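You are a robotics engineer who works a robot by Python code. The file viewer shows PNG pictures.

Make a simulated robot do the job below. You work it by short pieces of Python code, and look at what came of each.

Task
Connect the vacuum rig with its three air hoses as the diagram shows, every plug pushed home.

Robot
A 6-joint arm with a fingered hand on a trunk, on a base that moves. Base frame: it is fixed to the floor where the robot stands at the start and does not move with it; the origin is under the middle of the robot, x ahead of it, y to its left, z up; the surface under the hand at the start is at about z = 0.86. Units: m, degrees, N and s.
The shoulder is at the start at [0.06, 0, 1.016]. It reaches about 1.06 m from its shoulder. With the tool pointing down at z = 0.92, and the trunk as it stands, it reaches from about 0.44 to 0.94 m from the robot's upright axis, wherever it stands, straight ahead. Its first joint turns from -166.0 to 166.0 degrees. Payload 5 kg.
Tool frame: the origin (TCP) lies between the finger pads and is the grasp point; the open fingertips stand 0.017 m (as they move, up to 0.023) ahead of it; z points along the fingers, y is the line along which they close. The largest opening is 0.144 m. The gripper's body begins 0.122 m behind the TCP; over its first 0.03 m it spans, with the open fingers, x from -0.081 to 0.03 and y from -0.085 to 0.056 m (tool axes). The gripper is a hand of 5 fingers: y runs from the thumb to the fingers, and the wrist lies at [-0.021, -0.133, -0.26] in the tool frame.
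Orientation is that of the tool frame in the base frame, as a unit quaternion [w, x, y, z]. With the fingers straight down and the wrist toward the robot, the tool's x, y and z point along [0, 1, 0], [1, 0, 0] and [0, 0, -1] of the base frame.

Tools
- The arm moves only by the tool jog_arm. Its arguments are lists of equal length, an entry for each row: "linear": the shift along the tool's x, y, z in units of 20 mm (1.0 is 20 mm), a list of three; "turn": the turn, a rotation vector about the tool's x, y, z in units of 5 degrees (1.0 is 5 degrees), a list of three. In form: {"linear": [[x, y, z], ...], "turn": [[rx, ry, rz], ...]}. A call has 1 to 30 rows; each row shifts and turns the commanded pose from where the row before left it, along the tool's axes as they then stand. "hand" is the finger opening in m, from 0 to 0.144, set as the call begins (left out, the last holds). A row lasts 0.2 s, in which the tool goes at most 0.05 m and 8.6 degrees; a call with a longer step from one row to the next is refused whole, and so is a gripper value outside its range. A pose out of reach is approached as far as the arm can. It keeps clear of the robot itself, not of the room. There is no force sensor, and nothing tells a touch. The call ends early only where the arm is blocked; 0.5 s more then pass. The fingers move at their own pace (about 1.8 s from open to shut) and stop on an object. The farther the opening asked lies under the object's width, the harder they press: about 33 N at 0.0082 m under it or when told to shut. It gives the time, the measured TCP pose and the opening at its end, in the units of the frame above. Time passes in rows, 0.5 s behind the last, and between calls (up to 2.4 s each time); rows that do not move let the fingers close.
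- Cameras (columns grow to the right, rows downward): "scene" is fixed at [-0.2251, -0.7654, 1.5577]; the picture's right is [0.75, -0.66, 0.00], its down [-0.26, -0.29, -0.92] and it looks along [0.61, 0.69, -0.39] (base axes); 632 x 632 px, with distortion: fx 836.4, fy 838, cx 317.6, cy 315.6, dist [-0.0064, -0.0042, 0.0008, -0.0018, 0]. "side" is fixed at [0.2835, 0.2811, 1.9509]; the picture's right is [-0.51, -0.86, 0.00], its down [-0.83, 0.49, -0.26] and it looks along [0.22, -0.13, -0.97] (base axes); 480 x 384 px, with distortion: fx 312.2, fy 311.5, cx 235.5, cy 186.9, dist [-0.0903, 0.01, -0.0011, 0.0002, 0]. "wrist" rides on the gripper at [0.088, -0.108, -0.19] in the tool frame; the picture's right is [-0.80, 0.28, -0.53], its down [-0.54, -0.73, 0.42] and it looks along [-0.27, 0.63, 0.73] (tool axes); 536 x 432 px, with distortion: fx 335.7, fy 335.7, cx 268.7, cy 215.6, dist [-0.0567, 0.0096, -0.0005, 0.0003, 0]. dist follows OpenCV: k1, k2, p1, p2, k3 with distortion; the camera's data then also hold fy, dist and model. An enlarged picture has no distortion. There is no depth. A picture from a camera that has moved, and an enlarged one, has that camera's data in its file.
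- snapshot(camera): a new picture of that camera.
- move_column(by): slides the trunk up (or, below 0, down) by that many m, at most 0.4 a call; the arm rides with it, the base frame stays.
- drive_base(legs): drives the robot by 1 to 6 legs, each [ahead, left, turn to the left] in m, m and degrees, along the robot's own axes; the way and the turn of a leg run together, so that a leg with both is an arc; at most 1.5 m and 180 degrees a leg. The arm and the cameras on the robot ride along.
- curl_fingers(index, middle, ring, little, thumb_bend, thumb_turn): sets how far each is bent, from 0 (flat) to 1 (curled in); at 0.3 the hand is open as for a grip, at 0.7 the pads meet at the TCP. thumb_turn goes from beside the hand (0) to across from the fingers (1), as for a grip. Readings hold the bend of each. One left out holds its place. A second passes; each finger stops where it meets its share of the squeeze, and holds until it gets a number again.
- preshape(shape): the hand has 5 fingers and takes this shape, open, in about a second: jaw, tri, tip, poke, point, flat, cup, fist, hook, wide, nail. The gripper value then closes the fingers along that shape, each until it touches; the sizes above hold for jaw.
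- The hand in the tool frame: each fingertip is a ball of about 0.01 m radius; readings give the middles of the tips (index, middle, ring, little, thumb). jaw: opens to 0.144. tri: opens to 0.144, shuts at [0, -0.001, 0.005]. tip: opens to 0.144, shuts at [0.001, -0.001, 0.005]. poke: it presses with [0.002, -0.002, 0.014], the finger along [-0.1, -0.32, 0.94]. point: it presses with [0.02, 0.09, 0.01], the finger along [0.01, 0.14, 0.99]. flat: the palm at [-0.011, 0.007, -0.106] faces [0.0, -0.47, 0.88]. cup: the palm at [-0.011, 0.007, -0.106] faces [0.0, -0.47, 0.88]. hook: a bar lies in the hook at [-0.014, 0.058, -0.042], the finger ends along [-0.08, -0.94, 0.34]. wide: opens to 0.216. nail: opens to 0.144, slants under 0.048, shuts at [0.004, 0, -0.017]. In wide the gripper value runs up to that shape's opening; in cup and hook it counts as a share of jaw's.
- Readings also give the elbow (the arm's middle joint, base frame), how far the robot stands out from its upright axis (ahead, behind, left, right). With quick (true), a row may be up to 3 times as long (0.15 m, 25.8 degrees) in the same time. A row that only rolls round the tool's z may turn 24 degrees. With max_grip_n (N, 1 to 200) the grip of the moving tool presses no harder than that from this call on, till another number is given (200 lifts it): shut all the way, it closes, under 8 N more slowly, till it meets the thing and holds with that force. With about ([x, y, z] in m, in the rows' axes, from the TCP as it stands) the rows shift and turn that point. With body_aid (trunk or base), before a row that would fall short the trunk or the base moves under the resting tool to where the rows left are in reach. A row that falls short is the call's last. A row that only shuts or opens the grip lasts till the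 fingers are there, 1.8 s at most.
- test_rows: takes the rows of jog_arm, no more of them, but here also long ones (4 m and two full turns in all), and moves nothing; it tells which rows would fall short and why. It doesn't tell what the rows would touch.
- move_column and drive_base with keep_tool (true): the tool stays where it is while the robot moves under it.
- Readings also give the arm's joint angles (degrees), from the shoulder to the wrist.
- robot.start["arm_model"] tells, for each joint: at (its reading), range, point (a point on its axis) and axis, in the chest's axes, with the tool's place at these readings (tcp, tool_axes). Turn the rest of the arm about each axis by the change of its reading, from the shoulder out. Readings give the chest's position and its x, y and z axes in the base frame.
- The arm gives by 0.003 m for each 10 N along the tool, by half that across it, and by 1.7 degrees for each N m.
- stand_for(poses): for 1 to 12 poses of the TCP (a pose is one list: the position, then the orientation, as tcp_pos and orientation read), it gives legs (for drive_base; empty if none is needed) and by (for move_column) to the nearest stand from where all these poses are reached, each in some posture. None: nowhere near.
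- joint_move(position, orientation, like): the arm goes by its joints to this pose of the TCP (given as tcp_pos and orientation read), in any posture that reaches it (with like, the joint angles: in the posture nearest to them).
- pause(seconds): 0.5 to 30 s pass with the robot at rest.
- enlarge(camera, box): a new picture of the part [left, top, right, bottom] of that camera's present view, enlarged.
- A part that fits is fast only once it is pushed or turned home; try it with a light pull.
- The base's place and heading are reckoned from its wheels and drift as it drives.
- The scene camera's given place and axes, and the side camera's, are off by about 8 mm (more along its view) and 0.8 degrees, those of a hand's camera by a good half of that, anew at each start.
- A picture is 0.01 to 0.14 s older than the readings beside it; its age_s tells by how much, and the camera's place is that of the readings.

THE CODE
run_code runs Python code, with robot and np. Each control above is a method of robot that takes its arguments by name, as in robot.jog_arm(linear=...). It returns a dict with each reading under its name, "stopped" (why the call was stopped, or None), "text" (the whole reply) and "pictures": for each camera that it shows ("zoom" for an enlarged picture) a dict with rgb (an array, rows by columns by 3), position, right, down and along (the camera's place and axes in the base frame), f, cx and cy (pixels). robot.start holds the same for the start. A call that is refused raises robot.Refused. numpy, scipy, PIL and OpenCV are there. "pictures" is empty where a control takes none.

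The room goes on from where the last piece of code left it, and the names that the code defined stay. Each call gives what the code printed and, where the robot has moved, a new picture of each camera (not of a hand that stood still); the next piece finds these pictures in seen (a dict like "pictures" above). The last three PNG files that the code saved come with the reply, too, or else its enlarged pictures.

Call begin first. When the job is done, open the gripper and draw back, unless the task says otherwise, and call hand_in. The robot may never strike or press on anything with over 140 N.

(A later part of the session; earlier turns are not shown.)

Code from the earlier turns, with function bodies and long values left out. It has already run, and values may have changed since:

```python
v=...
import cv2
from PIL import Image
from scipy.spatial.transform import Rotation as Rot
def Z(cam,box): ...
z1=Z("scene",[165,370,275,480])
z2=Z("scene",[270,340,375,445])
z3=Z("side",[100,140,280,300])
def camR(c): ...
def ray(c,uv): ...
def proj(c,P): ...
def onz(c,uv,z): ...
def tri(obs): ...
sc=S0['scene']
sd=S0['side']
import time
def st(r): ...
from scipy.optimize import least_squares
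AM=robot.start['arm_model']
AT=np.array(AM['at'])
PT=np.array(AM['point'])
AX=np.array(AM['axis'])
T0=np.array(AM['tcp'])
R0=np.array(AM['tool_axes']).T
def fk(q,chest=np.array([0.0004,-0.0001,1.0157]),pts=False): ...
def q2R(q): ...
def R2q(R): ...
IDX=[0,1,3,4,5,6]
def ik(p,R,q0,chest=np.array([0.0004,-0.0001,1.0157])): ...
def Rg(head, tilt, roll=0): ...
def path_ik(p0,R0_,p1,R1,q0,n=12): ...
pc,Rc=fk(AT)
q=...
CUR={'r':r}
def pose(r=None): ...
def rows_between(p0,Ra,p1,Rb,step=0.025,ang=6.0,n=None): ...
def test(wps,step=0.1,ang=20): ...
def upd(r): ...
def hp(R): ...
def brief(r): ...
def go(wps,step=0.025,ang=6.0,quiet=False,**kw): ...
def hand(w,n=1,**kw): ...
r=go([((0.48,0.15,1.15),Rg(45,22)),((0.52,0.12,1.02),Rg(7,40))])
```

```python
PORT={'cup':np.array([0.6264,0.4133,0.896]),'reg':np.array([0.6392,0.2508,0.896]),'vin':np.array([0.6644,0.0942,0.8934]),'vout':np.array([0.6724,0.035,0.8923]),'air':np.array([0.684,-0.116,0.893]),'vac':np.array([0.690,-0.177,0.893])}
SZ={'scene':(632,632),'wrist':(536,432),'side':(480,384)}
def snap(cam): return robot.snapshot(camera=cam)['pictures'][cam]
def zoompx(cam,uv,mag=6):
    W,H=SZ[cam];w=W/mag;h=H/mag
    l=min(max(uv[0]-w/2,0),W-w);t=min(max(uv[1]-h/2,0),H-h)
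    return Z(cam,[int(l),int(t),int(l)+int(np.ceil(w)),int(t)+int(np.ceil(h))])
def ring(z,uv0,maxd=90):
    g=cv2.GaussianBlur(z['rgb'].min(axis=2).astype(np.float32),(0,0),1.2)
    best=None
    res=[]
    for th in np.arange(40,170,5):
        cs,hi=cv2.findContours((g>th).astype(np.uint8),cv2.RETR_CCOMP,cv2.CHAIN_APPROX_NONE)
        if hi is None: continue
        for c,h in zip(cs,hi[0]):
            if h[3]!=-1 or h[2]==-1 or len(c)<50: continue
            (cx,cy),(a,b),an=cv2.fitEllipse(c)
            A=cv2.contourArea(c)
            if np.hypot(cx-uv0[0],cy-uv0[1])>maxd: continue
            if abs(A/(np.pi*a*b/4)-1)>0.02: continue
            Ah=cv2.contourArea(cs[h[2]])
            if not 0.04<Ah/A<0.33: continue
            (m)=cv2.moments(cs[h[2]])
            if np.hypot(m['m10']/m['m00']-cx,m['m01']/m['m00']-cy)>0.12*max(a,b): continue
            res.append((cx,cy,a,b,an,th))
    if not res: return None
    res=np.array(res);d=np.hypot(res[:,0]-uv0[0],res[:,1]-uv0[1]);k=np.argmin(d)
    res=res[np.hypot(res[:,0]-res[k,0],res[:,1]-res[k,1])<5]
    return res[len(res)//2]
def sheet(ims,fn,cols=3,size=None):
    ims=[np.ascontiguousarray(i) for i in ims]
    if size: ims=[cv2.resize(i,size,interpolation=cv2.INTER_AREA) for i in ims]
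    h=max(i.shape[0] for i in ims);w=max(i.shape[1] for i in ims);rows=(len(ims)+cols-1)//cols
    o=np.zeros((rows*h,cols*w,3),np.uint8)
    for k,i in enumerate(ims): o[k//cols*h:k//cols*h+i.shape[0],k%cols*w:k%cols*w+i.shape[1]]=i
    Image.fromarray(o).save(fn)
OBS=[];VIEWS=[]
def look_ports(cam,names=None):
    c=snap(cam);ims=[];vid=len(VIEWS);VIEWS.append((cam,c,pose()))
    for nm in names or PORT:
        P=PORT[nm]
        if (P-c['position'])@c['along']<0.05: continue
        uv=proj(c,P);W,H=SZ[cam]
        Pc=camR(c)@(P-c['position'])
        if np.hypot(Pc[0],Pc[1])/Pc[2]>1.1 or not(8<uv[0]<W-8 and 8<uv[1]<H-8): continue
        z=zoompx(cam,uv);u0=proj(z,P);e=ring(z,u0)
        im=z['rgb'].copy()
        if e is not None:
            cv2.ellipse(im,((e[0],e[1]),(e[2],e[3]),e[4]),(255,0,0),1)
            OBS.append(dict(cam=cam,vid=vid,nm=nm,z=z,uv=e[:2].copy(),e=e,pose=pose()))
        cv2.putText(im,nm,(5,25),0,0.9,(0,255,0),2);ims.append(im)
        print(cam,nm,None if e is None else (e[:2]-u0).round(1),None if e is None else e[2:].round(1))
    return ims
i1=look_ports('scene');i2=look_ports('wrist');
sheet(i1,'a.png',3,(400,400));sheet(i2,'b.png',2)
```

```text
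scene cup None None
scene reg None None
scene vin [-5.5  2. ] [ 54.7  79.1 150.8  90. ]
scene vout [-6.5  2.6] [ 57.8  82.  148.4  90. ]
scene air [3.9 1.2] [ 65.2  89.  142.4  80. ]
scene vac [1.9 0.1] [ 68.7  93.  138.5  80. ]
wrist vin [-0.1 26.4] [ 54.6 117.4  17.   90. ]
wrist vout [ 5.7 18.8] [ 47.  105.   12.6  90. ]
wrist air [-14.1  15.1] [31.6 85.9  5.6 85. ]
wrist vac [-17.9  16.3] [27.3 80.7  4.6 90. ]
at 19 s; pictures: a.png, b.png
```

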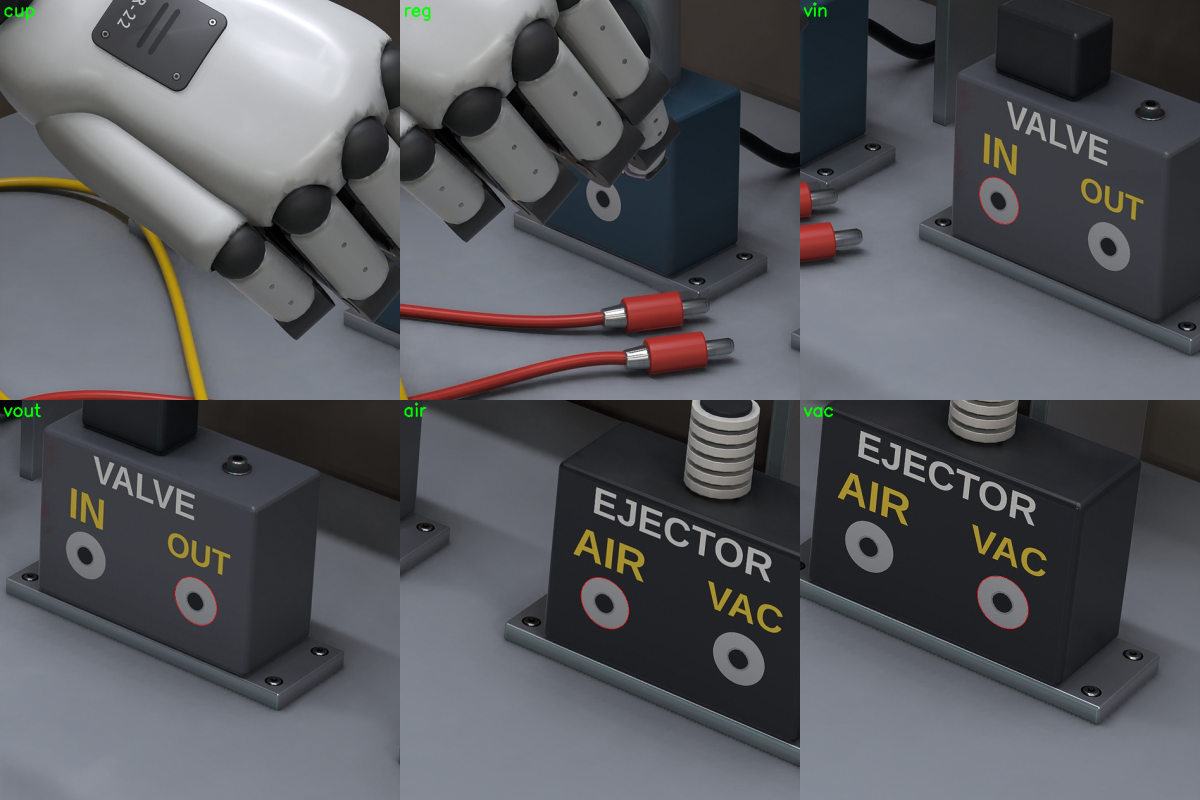

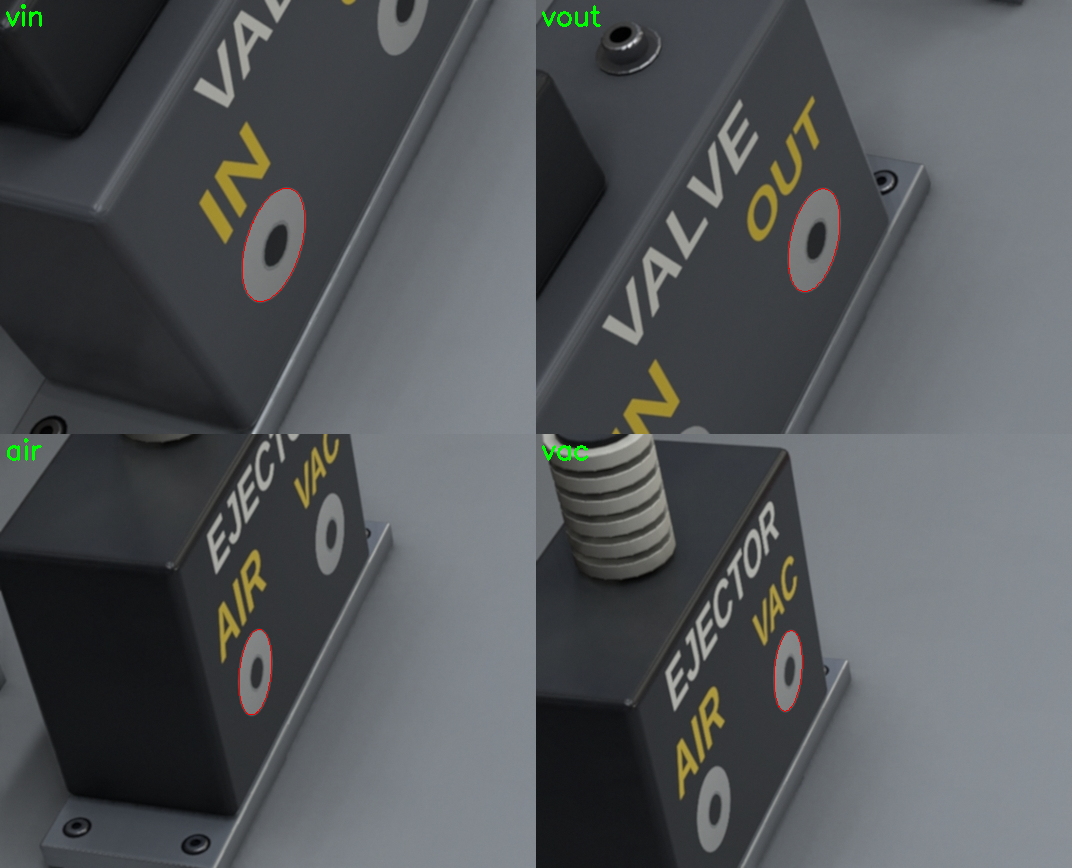

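```python
print('table corners',onz(sd,(77,197),0.856),onz(sd,(170,343),0.856))
for z in (0,0.5,1.0,1.3):print('post',z,onz(sd,(48,322),z),proj(sc,onz(sd,(48,322),z)))
for p,R in [((0.55,-0.03,1.0),Rg(7,45)),((0.56,-0.14,0.98),Rg(7,40)),((0.55,-0.18,1.0),Rg(50,30)),((0.56,-0.05,0.98),Rg(80,10))]:
    print(test([(p,R)]).split('\n')[0])
    go((p,R));ims=look_ports('wrist')
i1=look_ports('scene')
```

```text
table corners [0.8032 0.6527 0.856 ] [0.1903 0.5865 0.856 ]
post 0 [ 0.585   1.4283 -0.    ] [ 45.2328 505.991 ]
post 0.5 [0.5077 1.1343 0.5   ] [ 42.55   407.2554]
post 1.0 [0.4305 0.8402 1.    ] [ 38.5178 257.7385]
post 1.3 [0.3841 0.6638 1.3   ] [ 34.9566 124.5379]
every row is in reach
t 20.9 p [ 0.5489 -0.0317  1.    ] h/t/r [ 7.12 44.93  0.41] w 0.0298 J [-15, -19, 0, 142, -86, 52, 150] chestz 1.0157 
   err mm [-1.1 -1.7  0. ] deg [0.4  0.12 0.12]
wrist vout [-4.  39.9] [ 74.7 156.6  24.   75. ]
wrist air [-23.   26.6] [ 52.9 109.    9.4  80. ]
wrist vac [-26.4  27.4] [44.9 99.7  5.7 75. ]
every row is in reach
t 23.3 p [ 0.5602 -0.1402  0.9793] h/t/r [ 6.74 39.69 -0.24] w 0.0298 J [6, -15, 0, 140, -82, 35, 141] chestz 1.0157 
   err mm [ 0.2 -0.2 -0.7] deg [-0.27  0.28 -0.26]
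wrist air [-44.1  34.3] [ 72.  146.1  22.5  75. ]
wrist vac [-45.1  31.8] [ 61.6 125.6  16.   75. ]
every row is in reach
t 25.9 p [ 0.5501 -0.1794  1.0008] h/t/r [50.3  30.23 -0.25] w 0.0298 J [36, -10, 0, 128, 40, 33, -31] chestz 1.0155 
   err mm [0.1 0.6 0.8] deg [ 0.02 -0.33  0.3 ]
wrist vout None None
wrist air [-20.5 -10.2] [ 70.3 123.7  67.8  75. ]
wrist vac [-27.6 -10.6] [ 66.3 114.3  61.5  75. ]
every row is in reach
t 27.6 p [ 0.5594 -0.0493  0.9803] h/t/r [79.67  9.52  0.13] w 0.0298 J [14, -10, 0, 124, 11, 35, -23] chestz 1.0155 
   err mm [-0.6  0.7  0.3] deg [-0.45  0.21 -0.33]
wrist vin [-9.2 -1.3] [ 76.9 147.  108.9  85. ]
wrist vout [-4.2  1.7] [ 74.8 133.7 103.1  90. ]
wrist air None None
wrist vac None None
scene cup [-2.8 -1.5] [ 42.3  69.1 157.7  75. ]
scene reg [ 5.2 -5.1] [ 48.   73.7 154.9  70. ]
scene vin None None
scene vout None None
scene air [3.8 1.2] [ 65.   88.9 142.4  80. ]
scene vac [1.9 0.2] [ 68.8  93.1 138.6  75. ]
at 28 s; pictures: scene, wrist, side, 085_zoom.png, 086_zoom.png, 087_zoom.png
```

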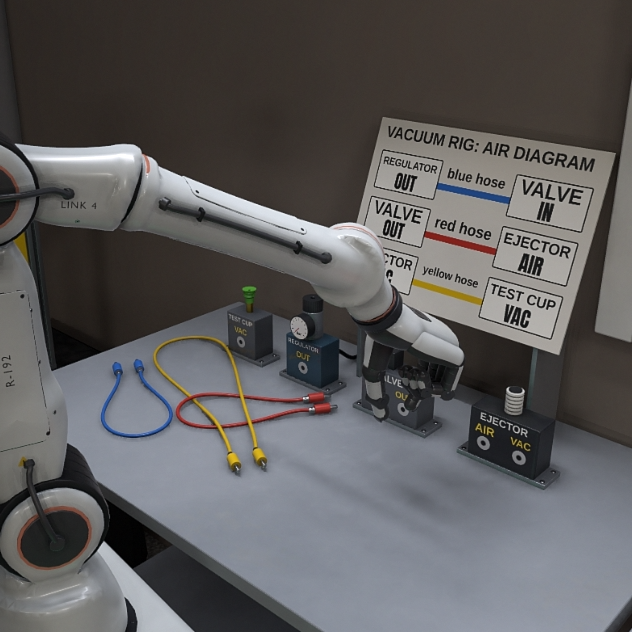

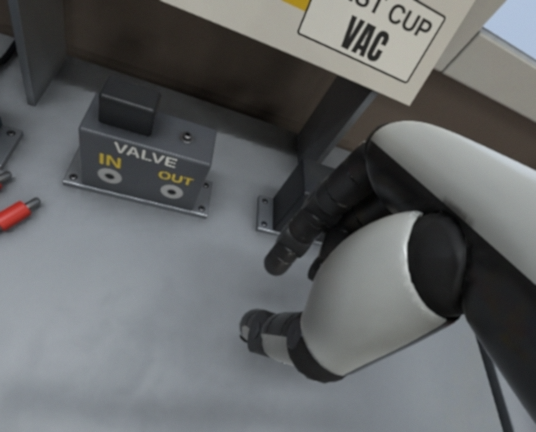

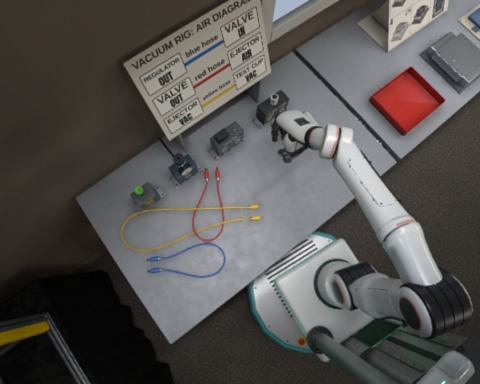

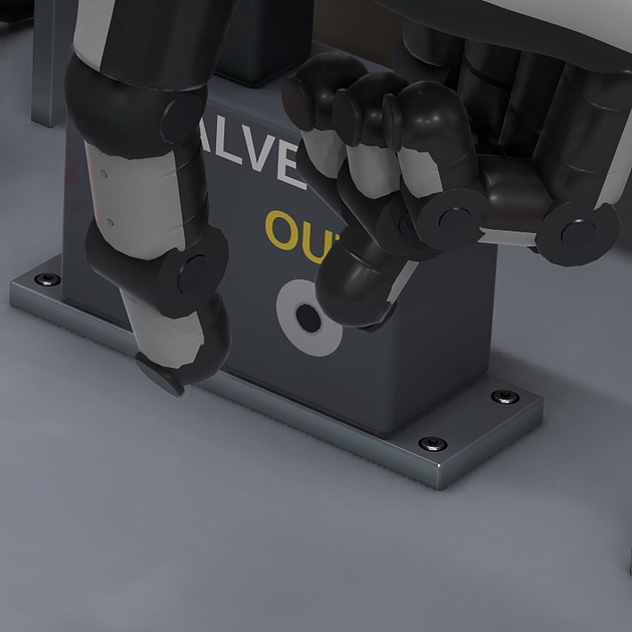

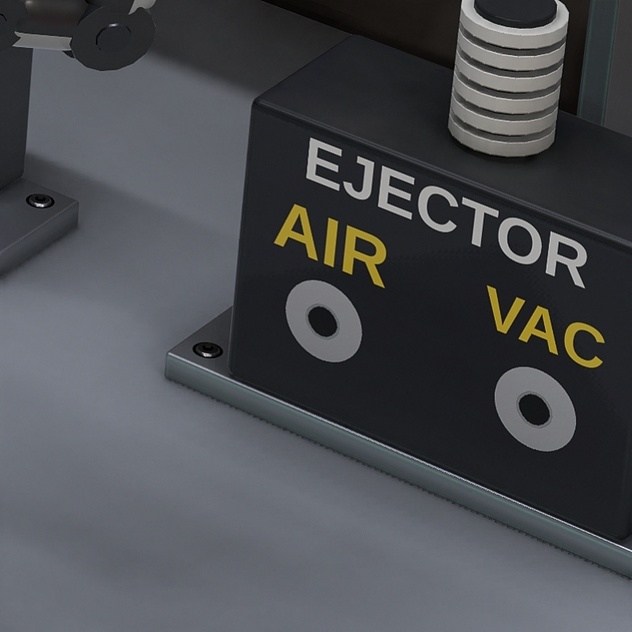

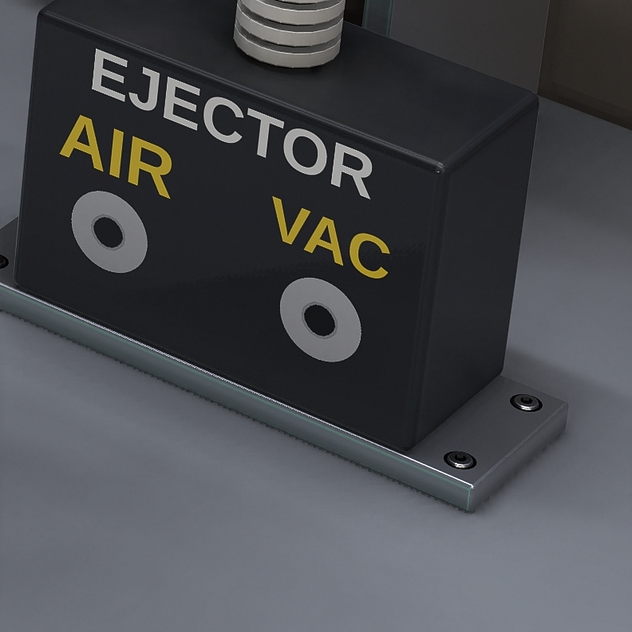

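```python
for p,R in [((0.52,0.08,1.0),Rg(85,5)),((0.50,0.25,1.0),Rg(80,10)),((0.50,0.34,1.0),Rg(50,25)),((0.50,0.37,1.0),Rg(10,40)),((0.52,0.22,0.99),Rg(5,35)),((0.56,0.06,0.97),Rg(7,25))]:
    print(test([(p,R)]).split('\n')[0])
    go((p,R));ims=look_ports('wrist')
```

```text
every row is in reach
t 29.2 p [0.5207 0.0772 1.0015] h/t/r [84.88  5.52 -0.08] w 0.0298 J [-8, -18, 0, 128, -16, 37, 9] chestz 1.0155 
   err mm [ 0.7 -2.8  1.5] deg [ 0.51 -0.12 -0.12]
wrist reg [ -5.7 -27.4] [ 74.8 139.9 117.9  75. ]
wrist vin [-4.8 -4.1] [ 67.8 112.5 101.4  85. ]
wrist vout [-0.8 -1.7] [ 61.8 103.7  92.9  85. ]
wrist air None None
wrist vac None None
every row is in reach
t 31.0 p [0.5005 0.2528 1.0001] h/t/r [80.39  9.77  0.01] w 0.0298 J [-35, -11, 0, 123, -43, 45, 56] chestz 1.0165 
   err mm [0.5 2.8 0.1] deg [-0.23  0.05  0.39]
wrist cup [1.1 0.4] [ 73.1 136.6 111.   75. ]
wrist reg [ -7.5 -27.7] [ 65.7 111.6  94.2  70. ]
wrist vin None None
wrist vout None None
wrist air None None
wrist vac None None
every row is in reach
t 33.3 p [0.4978 0.3387 1.0012] h/t/r [49.74 25.1   0.33] w 0.0298 J [-52, -2, 0, 118, -66, 62, 111] chestz 1.0165 
   err mm [-2.2 -1.3  1.2] deg [ 0.29  0.19 -0.26]
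wrist cup [ 6.  25.9] [ 67.5 130.6  69.4  80. ]
wrist reg [-18.7   5.9] [ 53.3 105.7  54.6  80. ]
wrist vin None None
wrist vout None None
wrist air None None
wrist vac [-7.9  0.6] [21.1 80.2 46.1 90. ]
every row is in reach
t 35.4 p [0.5009 0.3712 0.9982] h/t/r [10.12 40.14 -0.04] w 0.0298 J [-63, 17, 0, 100, -82, 99, 144] chestz 1.0164 
   err mm [ 0.9  1.2 -1.8] deg [-0.01 -0.14  0.12]
wrist cup [ 2.9 35.2] [ 68.4 144.5  25.8  80. ]
wrist reg [-25.1  30.5] [ 45.9 103.6  12.2  75. ]
wrist vin [ 5.5 17.6] [29.7 85.9  6.5 80. ]
wrist vout [ 9.2 13.3] [25.6 80.9  6.  95. ]
wrist air [-9.6 15.4] [17.6 70.5  5.1 95. ]
wrist vac [-13.1  16.9] [15.5 67.7  4.9 95. ]
every row is in reach
t 37.4 p [0.5191 0.2202 0.9908] h/t/r [ 4.82 34.84  0.05] w 0.0298 J [-50, 4, 0, 116, -77, 91, 141] chestz 1.0164 
   err mm [-0.9  0.2  0.8] deg [ 0.04  0.16 -0.18]
wrist reg [-34.9  35.5] [ 64.2 150.2  23.   75. ]
wrist vin [ 8.2 18.1] [ 40.9 105.5  10.8  90. ]
wrist vout [13.2 12.3] [ 34.3  97.7   8.6 100. ]
wrist air [-8.1 11.7] [22.3 82.8  5.7 90. ]
wrist vac [-11.7  13.1] [19.4 79.2  5.2 85. ]
every row is in reach
t 39.3 p [0.5609 0.0588 0.9693] h/t/r [ 7.45 25.25  0.21] w 0.0298 J [-26, -3, 0, 124, -70, 72, 124] chestz 1.0158 
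   err mm [ 0.9 -1.2 -0.7] deg [ 0.24 -0.22  0.45]
wrist vin [ 1.9 35.6] [ 54.1 165.8  27.4  95. ]
wrist vout [11.8 26.2] [ 46.1 141.1  23.2 100. ]
wrist air [-14.2  14.2] [ 27.6 107.3  16.7  95. ]
wrist vac [-18.4  15. ] [ 23.  100.3  15.7  90. ]
at 39 s; pictures: scene, wrist, side, 136_zoom.png, 137_zoom.png, 138_zoom.png
```

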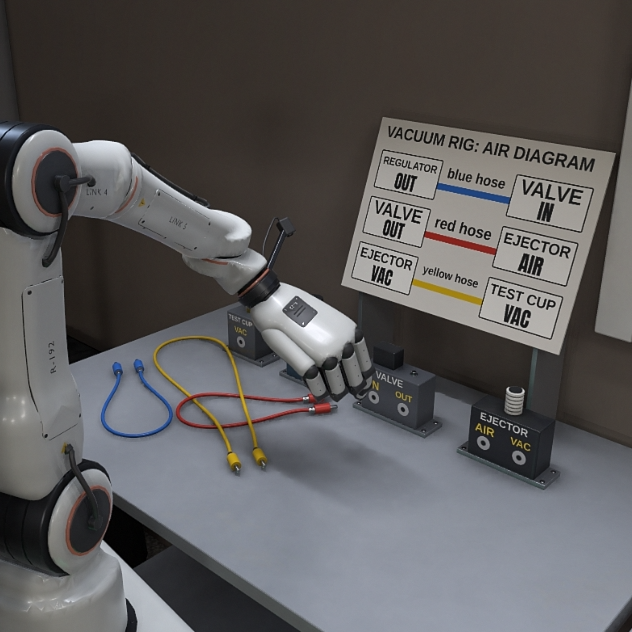

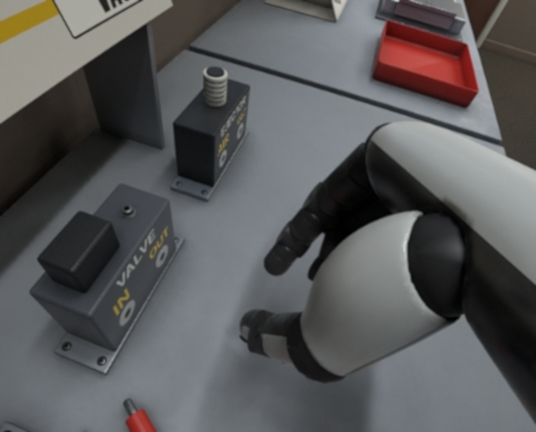

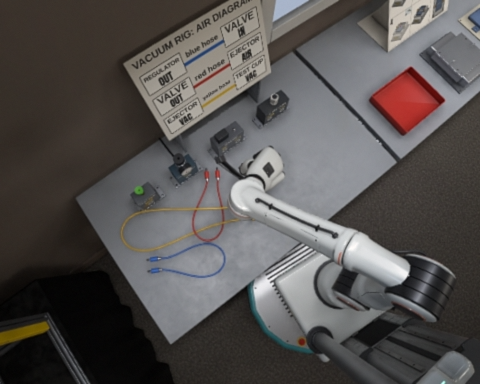

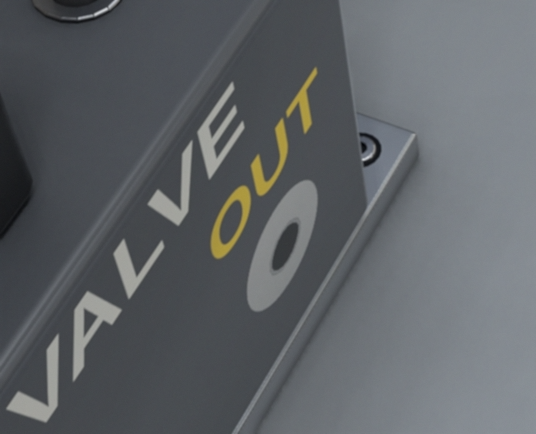

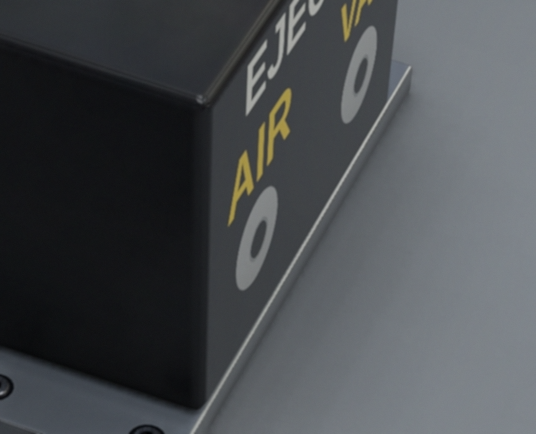

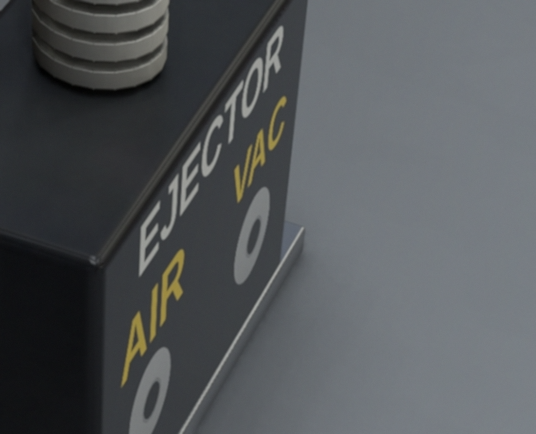

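```python
DEV={'cup':0,'reg':1,'vin':2,'vout':2,'air':3,'vac':3};PN=list(PORT)
def corr(c,d):
    R=camR(c);Rn=Rot.from_rotvec(d[3:]).as_matrix()@R
    o=dict(c);o['position']=np.array(c['position'])+R.T@d[:3];o['right'],o['down'],o['along']=Rn;return o
def pj(c,P):
    Pc=(np.atleast_2d(P)-c['position'])@np.array([c['right'],c['down'],c['along']]).T
    return np.c_[Pc[:,0]/Pc[:,2]*c['f']+c['cx'],Pc[:,1]/Pc[:,2]*c['f']+c['cy']]
def ell_pts(e,n=16):
    t=np.linspace(0,2*np.pi,n,endpoint=False);a=np.radians(e[4])
    x=e[2]/2*np.cos(t);y=e[3]/2*np.sin(t)
    return np.c_[e[0]+x*np.cos(a)-y*np.sin(a),e[1]+x*np.sin(a)+y*np.cos(a)]
def circ_res(c,P,yaw,rad,pts):
    u=np.array([-np.sin(yaw),np.cos(yaw),0]);v=np.array([0,0,1.])
    K=np.array([[c['f'],0,c['cx']],[0,c['f'],c['cy']],[0,0,1]]);R=np.array([c['right'],c['down'],c['along']])
    H=K@R@np.c_[u*rad,v*rad,P-c['position']];Hi=np.linalg.inv(H);C=Hi.T@np.diag([1,1,-1.])@Hi
    X=np.c_[pts,np.ones(len(pts))];CX=X@C
    return (CX*X).sum(1)/(2*np.linalg.norm(CX[:,:2],axis=1))
def BA(obs):
    vids=sorted({o['vid'] for o in obs if o['cam']=='wrist'})
    x0=np.r_[np.zeros(12),np.array([PORT[n] for n in PN]).ravel(),np.radians([0,5,7,5]),0.012,0,0,np.zeros(6*len(vids))]
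    def f(x,det=False):
        res=[x[:3]/0.005,x[3:6]/0.008,x[6:9]/0.01,x[9:12]/0.014];out=[]
        for o in obs:
            if o['cam']=='wrist':
                k=vids.index(o['vid']);d=x[:6]+x[37+6*k:43+6*k];b=x[35]
            else: d=x[6:12];b=x[36]
            P=x[12+3*PN.index(o['nm']):][:3]
            rr=circ_res(corr(o['z'],d),P,x[30+DEV[o['nm']]],x[34],ell_pts(o['e']))-b
            res.append(rr/1.0);out.append(np.sqrt((rr**2).mean()))
        v=x[37:].reshape(-1,6);res+= [(v[:,:3]/0.0004).ravel(),(v[:,3:]/0.002).ravel()]
        return out if det else np.concatenate(res)
    s=least_squares(f,x0,x_scale=0.001,loss='soft_l1',f_scale=2)
    cov=np.linalg.inv(s.jac.T@s.jac)
    return s.x,np.sqrt(np.diag(cov)),np.array(f(s.x,True))
t0=time.time();X,SD,RES=BA(OBS);print(time.time()-t0)
print('wrist',X[:3]*1000,np.degrees(X[3:6]),SD[:3]*1000,np.degrees(SD[3:6]))
print('scene',X[6:9]*1000,np.degrees(X[9:12]),SD[6:9]*1000)
for i,n in enumerate(PN):print(n,X[12+3*i:15+3*i],SD[12+3*i:15+3*i]*1000)
print('yaw',np.degrees(X[30:34]),np.degrees(SD[30:34]),'rad',X[34:37])
print(RES.round(1))
v=X[37:].reshape(-1,6);print(np.c_[v[:,:3]*1000,np.degrees(v[:,3:])].round(2))
```

```text
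Traceback (most recent call last):
  File "code12", line 36, in <module>
    t0=time.time();X,SD,RES=BA(OBS);print(time.time()-t0)
                            ~~^^^^^
  File "code12", line 33, in BA
    s=least_squares(f,x0,x_scale=0.001,loss='soft_l1',f_scale=2)
  File "code12", line 29, in f
    rr=circ_res(corr(o['z'],d),P,x[30+DEV[o['nm']]],x[34],ell_pts(o['e']))-b
       ~~~~~~~~^^^^^^^^^^^^^^^^^^^^^^^^^^^^^^^^^^^^^^^^^^^^^^^^^^^^^^^^^^^
  File "code12", line 16, in circ_res
    H=K@R@np.c_[u*rad,v*rad,P-c['position']];Hi=np.linalg.inv(H);C=Hi.T@np.diag([1,1,-1.])@Hi
          ~~~~~^^^^^^^^^^^^^^^^^^^^^^^^^^^^^
<run_path>.BrokenOff: this piece has run for an hour
at 39 s; pictures: none, as the robot has not moved
```

```python
def GN(f,x0,eps=1e-6,it=15,tmax=40,lam=1e-6,verbose=False):
    x=np.array(x0,float);t0=time.time();r0=f(x)
    for k in range(it):
        J=np.empty((len(r0),len(x)))
        for i in range(len(x)):
            xx=x.copy();xx[i]+=eps;J[:,i]=(f(xx)-r0)/eps
        A=np.einsum('ij,ik->jk',J,J);g=np.einsum('ij,i->j',J,r0);ok=False
        for _ in range(8):
            dx=-np.linalg.solve(A+lam*np.diag(np.diag(A))+1e-12*np.eye(len(x)),g);r1=f(x+dx)
            if r1@r1<=r0@r0: ok=True;break
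            lam=lam*10+1e-5
        if not ok: break
        imp=r0@r0-r1@r1;x=x+dx;r0=r1;lam/=10
        if verbose: print(k,r0@r0,time.time()-t0)
        if imp<1e-5*(r0@r0) or time.time()-t0>tmax: break
    return x,np.sqrt(np.abs(np.diag(np.linalg.inv(A+1e-12*np.eye(len(x)))))),r0
def BA(obs):
    vids=sorted({o['vid'] for o in obs if o['cam']=='wrist'})
    x0=np.r_[np.zeros(12),np.array([PORT[n] for n in PN]).ravel(),np.radians([0,5,7,5]),0.012,0,0,np.zeros(6*len(vids))]
    Rc=np.array([camR(o['z']) for o in obs]);pc=np.array([o['z']['position'] for o in obs]);F=np.array([o['z']['f'] for o in obs])
    pts=np.array([np.c_[(ell_pts(o['e'])-[o['z']['cx'],o['z']['cy']])/o['z']['f'],np.ones(16)] for o in obs])
    isw=np.array([o['cam']=='wrist' for o in obs]);vi=np.array([vids.index(o['vid']) if o['cam']=='wrist' else 0 for o in obs])
    pi=np.array([PN.index(o['nm']) for o in obs]);di=np.array([DEV[o['nm']] for o in obs])
    def f(x,det=False):
        v=x[37:].reshape(-1,6)
        d=np.where(isw[:,None],x[:6]+v[vi],x[6:12]);b=np.where(isw,x[35],x[36])*1000
        R=Rot.from_rotvec(d[:,3:]).as_matrix()@Rc;p=pc+np.einsum('nji,nj->ni',Rc,d[:,:3])
        P=x[12:30].reshape(6,3)[pi];y=x[30:34][di]
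        M=np.stack([np.c_[-np.sin(y),np.cos(y),0*y]*x[34],np.c_[0*y,0*y,0*y+x[34]],P-p],axis=2)
        Hi=np.linalg.inv(R@M);C=np.einsum('nki,k,nkj->nij',Hi,np.array([1,1,-1.]),Hi)
        CX=pts@C;rr=(CX*pts).sum(2)/(2*np.linalg.norm(CX[:,:,:2],axis=2))*F[:,None]-b[:,None]
        if det: return np.sqrt((rr**2).mean(1))
        return np.r_[rr.ravel(),x[:3]/0.005,x[3:6]/0.008,x[6:9]/0.01,x[9:12]/0.014,(v[:,:3]/0.0004).ravel(),(v[:,3:]/0.002).ravel()]
    x,sd,_=GN(f,x0,verbose=True)
    return x,sd,f(x,True)
X,SD,RES=BA(OBS)
def showBA():
    print('wrist',X[:3]*1000,np.degrees(X[3:6]),SD[:3]*1000,np.degrees(SD[3:6]))
    print('scene',X[6:9]*1000,np.degrees(X[9:12]),SD[6:9]*1000)
    for i,n in enumerate(PN):print(n,X[12+3*i:15+3*i],SD[12+3*i:15+3*i]*1000)
    print('yaw',np.degrees(X[30:34]),np.degrees(SD[30:34]),'rad',X[34:37])
    print(RES.round(1))
    v=X[37:].reshape(-1,6);print(np.c_[v[:,:3]*1000,np.degrees(v[:,3:])].round(2))
showBA()
```

```text
0 109911.78753524981 0.02272176742553711
1 30809.682544012972 0.04046630859375
2 22759.770639938044 0.05855846405029297
3 19987.77809190161 0.07616043090820312
4 19336.140867257036 0.09404444694519043
5 19226.315537181195 0.11374592781066895
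6 19082.006624981692 0.13141441345214844
7 18629.160922750685 0.14923357963562012
8 18025.692065541087 0.16703104972839355
9 15067.779294572181 0.18564343452453613
10 14481.097149523066 0.20364904403686523
11 14141.841001507239 0.22174406051635742
12 14054.832340411884 0.24238824844360352
13 14012.421617081991 0.26370930671691895
14 14006.342953397843 0.2906606197357178
wrist [-13.7825  -3.3792   4.684 ] [ 0.6748 -1.3395  1.7844] [0.6574 1.0176 1.9949] [0.1069 0.0983 0.0956]
scene [46.3705 26.6389 56.0779] [-0.6635  2.03    1.0338] [5.0971 6.6165 4.3594]
cup [0.6227 0.4153 0.8856] [0.8638 0.8079 2.1174]
reg [0.6427 0.256  0.8863] [0.7256 0.7673 2.0209]
vin [0.662  0.0981 0.8873] [0.6846 0.7319 1.9876]
vout [0.6691 0.0391 0.8881] [0.7    0.7237 1.9895]
air [ 0.6872 -0.1076  0.8893] [0.8007 0.7588 2.0157]
vac [ 0.6895 -0.1681  0.8923] [0.8611 0.8012 2.0325]
yaw [ 6.391   8.3784 10.5047 16.4669] [0.487  0.3966 0.2574 0.2611] rad [0.0092 0.007  0.0036]
[ 0.9  0.9  2.   1.8  1.   1.3  2.4  6.   2.5  3.7 12.3  4.  18.5  4.4
  4.3  2.2  2.   0.5  0.6  2.1  1.9  1.6  1.4  1.2  1.5  1.1  1.1  1.1
  4.1  1.8  1.6  2.8  3.3  4.1  2.8  1.8  1.8  2.3  3.5  3.7  2.1  1.5
  3.4  4.8]
[[ 0.11 -0.38  0.35 -0.15 -0.14  0.41]
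 [-0.65 -0.18  2.19 -0.18  0.08  0.87]
 [-0.36  0.13  0.61 -0.81  0.59  2.47]
 [ 0.18 -0.29 -2.41  0.59  0.04 -1.6 ]
 [-0.07 -0.44  0.29  0.02  0.13 -0.57]
 [ 0.16 -0.29  0.14  0.3   0.23 -1.06]
 [-0.17  0.34 -0.58  0.54  0.24 -0.83]
 [-0.39  0.18  0.69  0.22 -0.15 -0.51]
 [ 0.73  0.17 -0.18 -0.15 -0.48  0.4 ]
 [ 0.51  0.42 -0.43 -0.22 -0.28  0.34]
 [-0.03  0.41 -0.76 -0.14 -0.35  0.15]]
at 39 s; pictures: none, as the robot has not moved
```

```python
def BA(obs,wshape=0.0,x0=None):
    vids=sorted({o['vid'] for o in obs if o['cam']=='wrist'})
    if x0 is None: x0=np.r_[np.zeros(12),np.array([PORT[n] for n in PN]).ravel(),np.radians([0,5,7,5]),0.012,0,0,np.zeros(6*len(vids))]
    Rc=np.array([camR(o['z']) for o in obs]);pc=np.array([o['z']['position'] for o in obs]);F=np.array([o['z']['f'] for o in obs])
    cen=np.array([(o['e'][:2]-[o['z']['cx'],o['z']['cy']])/o['z']['f'] for o in obs])
    def shp(e):
        a=np.radians(e[4]);Q=np.array([[np.cos(a),-np.sin(a)],[np.sin(a),np.cos(a)]]);return Q@np.diag(e[2:4]/2)@Q.T
    SH=np.array([shp(o['e']) for o in obs])
    isw=np.array([o['cam']=='wrist' for o in obs]);vi=np.array([vids.index(o['vid']) if o['cam']=='wrist' else 0 for o in obs])
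    pi=np.array([PN.index(o['nm']) for o in obs]);di=np.array([DEV[o['nm']] for o in obs])
    def f(x,det=False):
        v=x[37:].reshape(-1,6)
        d=np.where(isw[:,None],x[:6]+v[vi],x[6:12]);b=np.where(isw,x[35],x[36])*1000
        R=Rot.from_rotvec(d[:,3:]).as_matrix()@Rc;p=pc+np.einsum('nji,nj->ni',Rc,d[:,:3])
        P=x[12:30].reshape(6,3)[pi];y=x[30:34][di]
        M=R@np.stack([np.c_[-np.sin(y),np.cos(y),0*y]*x[34],np.c_[0*y,0*y,0*y+x[34]],P-p],axis=2)
        D=np.einsum('nik,k,njk->nij',M,np.array([-1,-1,1.]),M);D/=D[:,2:,2:]
        c=D[:,:2,2];S=(c[:,:,None]*c[:,None,:]-D[:,:2,:2])*(F**2)[:,None,None]
        sdet=np.sqrt(np.abs(np.linalg.det(S)));S=(S+sdet[:,None,None]*np.eye(2))/np.sqrt(S[:,0,0]+S[:,1,1]+2*sdet)[:,None,None]
        rc=(c-cen)*F[:,None];rs=(S+b[:,None,None]*np.eye(2)-SH).reshape(-1,4)
        if det: return np.c_[rc,np.abs(rs).max(1)]
        return np.r_[rc.ravel(),wshape*rs.ravel(),(x[30:34]-0.08)/0.3,(x[34]-0.012)/0.003,x[35:37]/0.003,x[:3]/0.005,x[3:6]/0.008,x[6:9]/0.01,x[9:12]/0.014,(v[:,:3]/0.0004).ravel(),(v[:,3:]/0.002).ravel()]
    x,sd,r=GN(f,x0,it=30);print('cost',r@r)
    return x,sd,f(x,True)
X,SD,RES=BA(OBS,0.0)
for o,rr in zip(OBS,RES):print(o['cam'],o['vid'],o['nm'],rr.round(1),end=' | ')
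print()
RES=np.zeros(1);showBA()
```

```text
cost 24.286119776222705
scene 0 vin [ 0.  -0.3  4.6] | scene 0 vout [-0.1 -0.2  4.6] | scene 0 air [-0.1 -0.   5.2] | scene 0 vac [0.  0.1 5.3] | wrist 1 vin [ 0.4 -0.6  6.7] | wrist 1 vout [0. 0. 6.] | wrist 1 air [-0.4  0.3  4.8] | wrist 1 vac [-0.1  0.4  4.6] | wrist 2 vout [ 0.  -0.2  8.3] | wrist 2 air [-0. -0.  6.] | wrist 2 vac [-0.   0.2  5.4] | wrist 3 air [ 0.5 -0.5  6.9] | wrist 3 vac [-0.3  0.5  6.3] | wrist 4 air [-0.3  0.3  7.9] | wrist 4 vac [ 0.2 -0.2  7.1] | wrist 5 vin [0.3 0.  8.5] | wrist 5 vout [-0.4 -0.2  7.8] | scene 6 cup [-0.3  0.1  4.1] | scene 6 reg [0.5 0.3 4.7] | scene 6 air [-0.1 -0.   5.3] | scene 6 vac [0.  0.1 5.3] | wrist 7 reg [-0.2 -0.2  7.4] | wrist 7 vin [-0.3 -0.2  7. ] | wrist 7 vout [0.8 0.5 8.1] | wrist 8 cup [0.2 0.1 7.1] | wrist 8 reg [-0.4  0.3  5.9] | wrist 9 cup [-0.4 -0.1  8.3] | wrist 9 reg [ 0.  -0.2  8.6] | wrist 9 vac [0.2 0.1 4.6] | wrist 10 cup [ 0.2 -0.1  6.9] | wrist 10 reg [ 0.1 -0.4  7.2] | wrist 10 vin [0.1 0.1 5.1] | wrist 10 vout [-0.1  0.3  5. ] | wrist 10 air [-0.1 -0.   4.7] | wrist 10 vac [-0.  -0.1  4.2] | wrist 11 reg [0.1 0.1 9.7] | wrist 11 vin [-0.1  0.2  6.6] | wrist 11 vout [-0.   0.2  5.9] | wrist 11 air [-0.1 -0.2  5. ] | wrist 11 vac [ 0.  -0.2  4.5] | wrist 12 vin [-0.1  0.3  9. ] | wrist 12 vout [-0.2  0.2  7.6] | wrist 12 air [-0.1 -0.   5.6] | wrist 12 vac [ 0.2 -0.6  5.1] | 
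wrist [-2.1575 -0.5804  0.5481] [-0.2587  0.2198  0.1236] [0.7834 1.2108 2.1222] [0.1347 0.1188 0.115 ]
scene [-2.6519 -3.284   9.1198] [0.0748 0.008  0.6698] [7.1559 8.4359 5.3895]
cup [0.6257 0.4165 0.8954] [1.0224 0.8771 2.3513]
reg [0.645  0.2575 0.895 ] [0.7947 0.8451 2.1614]
vin [0.6641 0.0989 0.8949] [0.7294 0.7958 2.0934]
vout [0.6713 0.0394 0.8948] [0.7532 0.7797 2.0972]
air [ 0.6894 -0.1098  0.8945] [0.9074 0.8143 2.1507]
vac [ 0.6967 -0.1694  0.8943] [1.0054 0.8805 2.1974]
yaw [5.3455 1.2963 7.5086 4.4263] [16.9422 16.5596 16.5318 16.9863] rad [0.0123 0.     0.    ]
[0.]
[[ 0.05 -0.03  0.24  0.06 -0.01  0.02]
 [-0.01 -0.08  0.11 -0.04 -0.   -0.02]
 [ 0.24 -0.08  0.21 -0.05 -0.13  0.02]
 [-0.1   0.11 -0.08  0.06  0.06  0.02]
 [-0.01 -0.18  0.04 -0.08 -0.   -0.03]
 [ 0.22  0.04 -0.18  0.03 -0.12 -0.04]
 [-0.08  0.25  0.1   0.15  0.04  0.01]
 [-0.24 -0.23 -0.16 -0.11  0.1  -0.09]
 [ 0.17 -0.12  0.15 -0.04 -0.07  0.02]
 [-0.05  0.21 -0.08  0.05  0.05  0.07]
 [-0.19  0.12 -0.34 -0.04  0.1   0.03]]
at 39 s; pictures: none, as the robot has not moved
```

```python
X[34]=0.011
X,SD,RES=BA(OBS,1.0,X)
print(np.abs(RES).max(0));RES=np.zeros(1);showBA()
for i,n in enumerate(PN):PORT[n]=X[12+3*i:15+3*i].copy()
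for a,b in [('vin','vout'),('air','vac')]:
    d=PORT[a]-PORT[b];print(np.linalg.norm(d),np.degrees(np.arctan2(-d[0],d[1])))
DW=X[:6].copy();DS=X[6:12].copy()
def cw(c): return corr(c,DW)
def cs(c): return corr(c,DS)
print(cs(sc)['position'])
print('red1',tri([(cs(z2),(278,346)),(z3,(283,82))]))
```

```text
cost 32.743366580006445
[0.8148 0.5492 1.6359]
wrist [-2.3283 -0.2678  0.4869] [-0.315   0.1963  0.0972] [0.7341 1.141  2.0887] [0.1221 0.111  0.1093]
scene [-1.5181 -2.8601 10.9671] [0.0572 0.0515 0.6908] [6.6695 7.7318 4.8473]
cup [0.6259 0.4166 0.8953] [0.9722 0.8572 2.2823]
reg [0.6451 0.2575 0.8951] [0.7733 0.8205 2.1255]
vin [0.6641 0.0989 0.8952] [0.7157 0.7755 2.066 ]
vout [0.6713 0.0394 0.8951] [0.7365 0.7623 2.068 ]
air [ 0.6893 -0.1096  0.8949] [0.8697 0.799  2.1042]
vac [ 0.6964 -0.1693  0.8948] [0.9541 0.8564 2.1392]
yaw [6.8129 6.923  6.9881 6.8568] [0.6456 0.5243 0.3285 0.3811] rad [ 0.011  -0.0001 -0.0003]
[0.]
[[ 0.05 -0.03  0.25  0.06 -0.    0.02]
 [-0.01 -0.07  0.1  -0.04 -0.   -0.01]
 [ 0.24 -0.07  0.21 -0.05 -0.13  0.02]
 [-0.12  0.12 -0.08  0.06  0.08  0.02]
 [-0.   -0.19  0.06 -0.09 -0.01 -0.03]
 [ 0.23  0.05 -0.22  0.03 -0.13 -0.04]
 [-0.08  0.25  0.13  0.14  0.03  0.01]
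 [-0.26 -0.23 -0.18 -0.12  0.1  -0.09]
 [ 0.16 -0.11  0.15 -0.03 -0.06  0.02]
 [-0.05  0.19 -0.08  0.05  0.06  0.06]
 [-0.18  0.09 -0.33 -0.04  0.09  0.02]]
0.059911208973801366 6.865625010112968
0.060063128065925446 6.861645836881148
[-0.2188 -0.756   1.5561]
red1 (array([0.628 , 0.1984, 0.8666]), array([0.0023, 0.0023]))
at 39 s; pictures: none, as the robot has not moved
```

```python
YAW=6.87
def tips(r=None):
    r=r or CUR['r'];p,R=pose(r);return p+np.array(r['fingertips'])@R.T
def cal(cam,c): return cw(c) if cam=='wrist' else cs(c) if cam=='scene' else c
def zoomat(cam,P,mag=6):
    c=cal(cam,snap(cam));return cal(cam,zoompx(cam,proj(c,P),mag))
def draw_sph(im,c,P,r,col=(0,255,0)):
    P=np.array(P);v=P-c['position'];d=np.linalg.norm(v);v/=d;a=np.cross(v,[0.3,0.2,1]);a/=np.linalg.norm(a);b=np.cross(v,a)
    t=np.linspace(0,2*np.pi,40);pts=pj(c,P+r*(np.outer(np.cos(t),a)+np.outer(np.sin(t),b)))
    cv2.polylines(im,[(pts*16).astype(np.int32)],True,col,1,cv2.LINE_AA,4)
def bright(im,g=0.6): return (255*(im/255.)**g).astype(np.uint8)
go(((0.47,0.06,0.96),Rg(62,0)))
ims=[]
for cam,m in [('wrist',4),('scene',6)]:
    z=zoomat(cam,pose()[0],m);im=bright(z['rgb'])
    for P in tips()[[0,4]]:draw_sph(im,z,P,0.01)
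    ims.append(im)
sheet(ims,'a.png',2)
```

```text
t 41.7 p [0.4718 0.0598 0.9613] h/t/r [61.75 -0.08 -0.35] w 0.0298 J [-20, -20, 0, 136, -54, 53, 58] chestz 1.0158 
   err mm [ 1.8 -0.2  1.3] deg [-0.24 -0.28 -0.25]
at 42 s; pictures: scene, wrist, side, a.png
```

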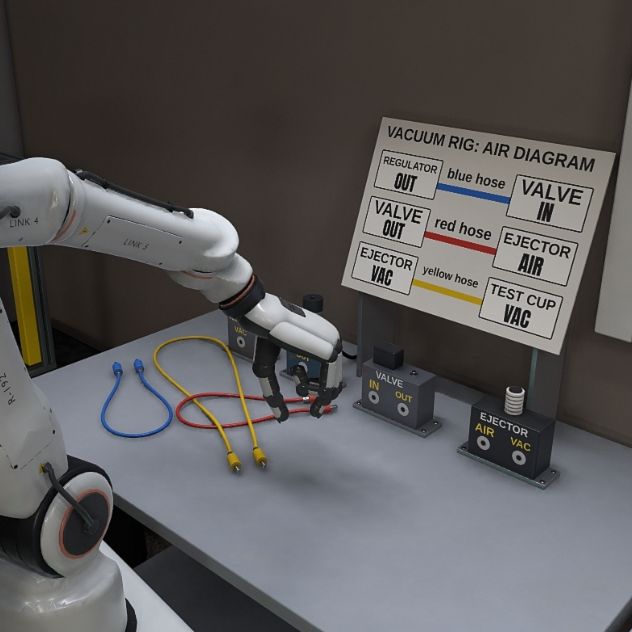

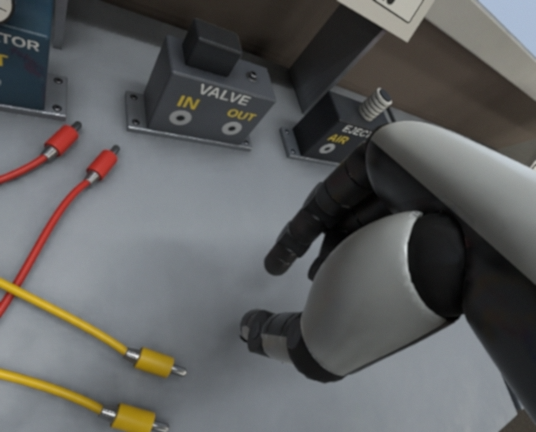

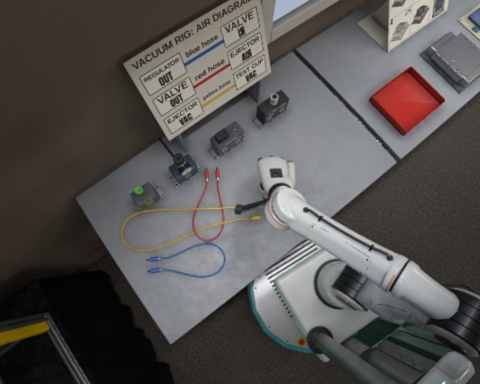

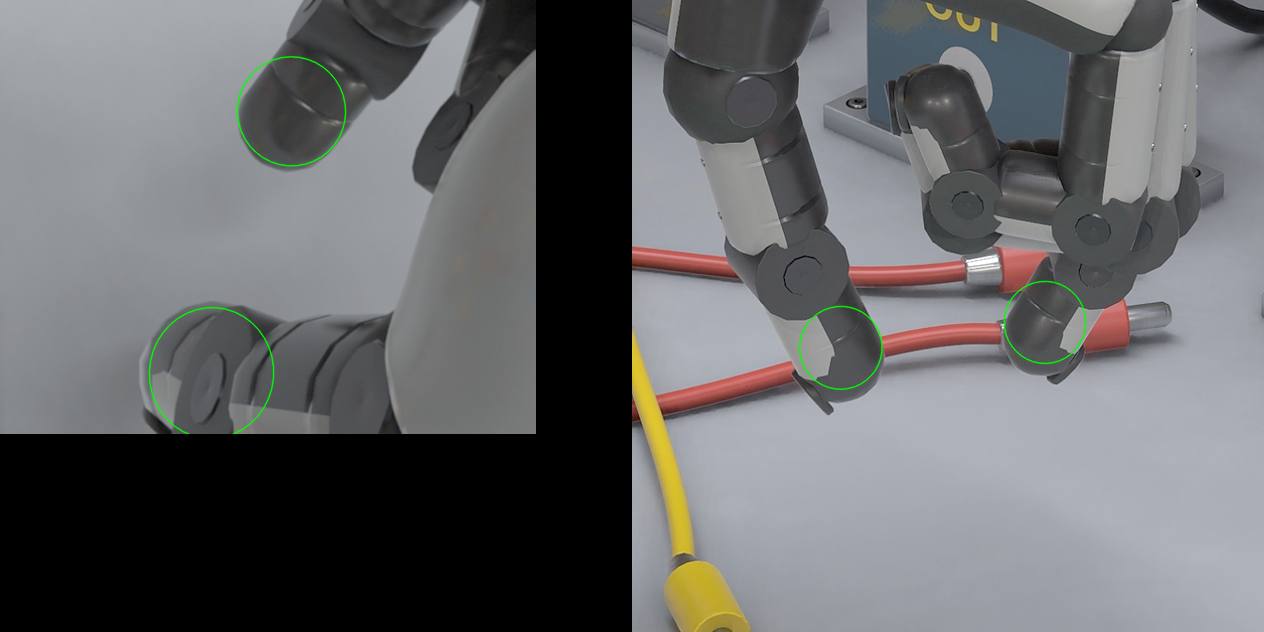

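```python
PR,PL,PINR,PINL=0.008,0.026,0.0035,0.012
def axis_of(h,pt): 
    return np.array([np.cos(pt)*np.cos(h),np.cos(pt)*np.sin(h),np.sin(pt)])
def cyl_pts(C,a,r,s0,s1,n=48):
    u=np.cross(a,[0,0,1.]);u/=np.linalg.norm(u);v=np.cross(a,u);t=np.linspace(0,2*np.pi,n,endpoint=False)
    c=r*(np.outer(np.cos(t),u)+np.outer(np.sin(t),v));return np.r_[C+a*s0+c,C+a*s1+c]
def cmask(rgb,col):
    f=cv2.GaussianBlur(rgb.astype(np.float32),(0,0),1.0);R,G,B=f[...,0],f[...,1],f[...,2];s=R+G+B+30
    if col=='y': return (np.minimum(R,G*1.25)-B)/s>0.13
    if col=='r': return (R-np.maximum(G,B))/s>0.12
    if col=='b': return (B-R)/s>0.19
TH=np.linspace(0,2*np.pi,180,endpoint=False);DIRS=np.c_[np.cos(TH),np.sin(TH)]
def sdist(pts,model):
    h=(model@DIRS.T).max(0);return (pts@DIRS.T-h).max(1)
def body_edge(z,col,C,a,marg=0.004,dark=0):
    m=cmask(z['rgb'],col).astype(np.uint8)
    roi=np.zeros_like(m);cv2.fillConvexPoly(roi,cv2.convexHull(pj(z,cyl_pts(C,a,PR+marg,-PL/2-marg,PL/2+marg)).astype(np.int32)),1)
    n,lab,stt,_=cv2.connectedComponentsWithStats(m*roi)
    if n<2: return np.zeros((0,2))
    keep=[k for k in range(1,n) if stt[k,4]>0.3*stt[1:,4].max()]
    mm=np.isin(lab,keep).astype(np.uint8)
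    cs_,_=cv2.findContours(mm,cv2.RETR_EXTERNAL,cv2.CHAIN_APPROX_NONE);pts=np.concatenate(cs_)[:,0].astype(float)
    hull=cv2.convexHull(pts.astype(np.float32))[:,0]
    pts=pts[sdist(pts,hull)>-1.8]
    H,W=m.shape;pts=pts[(pts[:,0]>2)&(pts[:,1]>2)&(pts[:,0]<W-3)&(pts[:,1]<H-3)]
    return pts[::2]
def fit_plug(zs,col,C,head,pitch=0.0,fixpitch=False,free_dim=False,marg=0.006,fixz=None):
    x=np.r_[C,np.radians(head),np.radians(pitch),PR,PL];x0=x.copy()
    for it,(mg,cscale) in enumerate([(marg,8),(0.003,3),(0.002,1.2)]):
        E=[body_edge(z,col,x[:3],axis_of(x[3],x[4]),mg) for z in zs]
        def f(x):
            a=axis_of(x[3],x[4]);M=cyl_pts(x[:3],a,x[5],-x[6]/2,x[6]/2);out=[]
            for z,e in zip(zs,E):
                if len(e)==0: continue
                d=sdist(e,pj(z,M))+0.3
                out.append(np.where(d>0,np.sign(d)*cscale*2*np.sqrt(np.log1p((d/cscale/2)**2)),np.sign(d)*cscale*np.sqrt(np.log1p((d/cscale)**2)))*0.3)
            pri=[(x[:3]-x0[:3])/0.02,[(x[3]-x0[3])/0.5,(x[4]-x0[4])/(1e-4 if fixpitch else 0.5)],(x[5:]-x0[5:])/(0.003 if free_dim else 1e-6)]
            if fixz is not None: pri.append([(x[2]-fixz)/1e-4])
            return np.concatenate(out+pri)
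        x,sd,r=GN(f,x,eps=1e-5,it=25,tmax=5)
    return x,sd,E
def draw_plug(z,C,a,E=None,g=0.7):
    im=bright(z['rgb'],g)
    for r,s0,s1 in [(PR,-PL/2,PL/2),(PINR,PL/2,PL/2+PINL)]:
        h=cv2.convexHull((pj(z,cyl_pts(C,a,r,s0,s1))*16).astype(np.int32));cv2.polylines(im,[h],True,(0,255,0),1,cv2.LINE_AA,4)
    if E is not None:
        for p in E[::2]: im[int(p[1]),int(p[0])]=(255,0,255)
    return im
go(((0.42,0.11,0.93),Rg(62,0)))
ims=[];YP={}
for nm,C in [('A',(0.4002,0.1277,0.866)),('B',(0.438,0.1133,0.866))]:
    zs=[zoomat('wrist',C,5),cs(z1)]
    x,sd,E=fit_plug(zs,'y',np.array(C),-120,free_dim=True);YP[nm]=x
    print(nm,x[:3],np.degrees(x[3:5]),x[5:],sd)
    ims+=[draw_plug(z,x[:3],axis_of(x[3],x[4]),e) for z,e in zip(zs,E)]
sheet(ims,'a.png',2)
```

```text
t 43.0 p [0.4184 0.1098 0.9301] h/t/r [61.75 -0.18 -0.3 ] w 0.0298 J [-34, -22, 0, 142, -60, 59, 72] chestz 1.0158 
   err mm [-1.6 -0.2  0.1] deg [-0.29 -0.18 -0.25]
A [0.3992 0.1267 0.8668] [-110.1481   -3.7921] [0.008  0.0254] [0.0001 0.0001 0.0002 0.0113 0.0315 0.0001 0.0002]
B [0.4363 0.1122 0.8669] [-109.4346   -3.3048] [0.008  0.0252] [0.0001 0.0001 0.0002 0.0147 0.0312 0.0001 0.0002]
at 43 s; pictures: scene, wrist, side, a.png
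```

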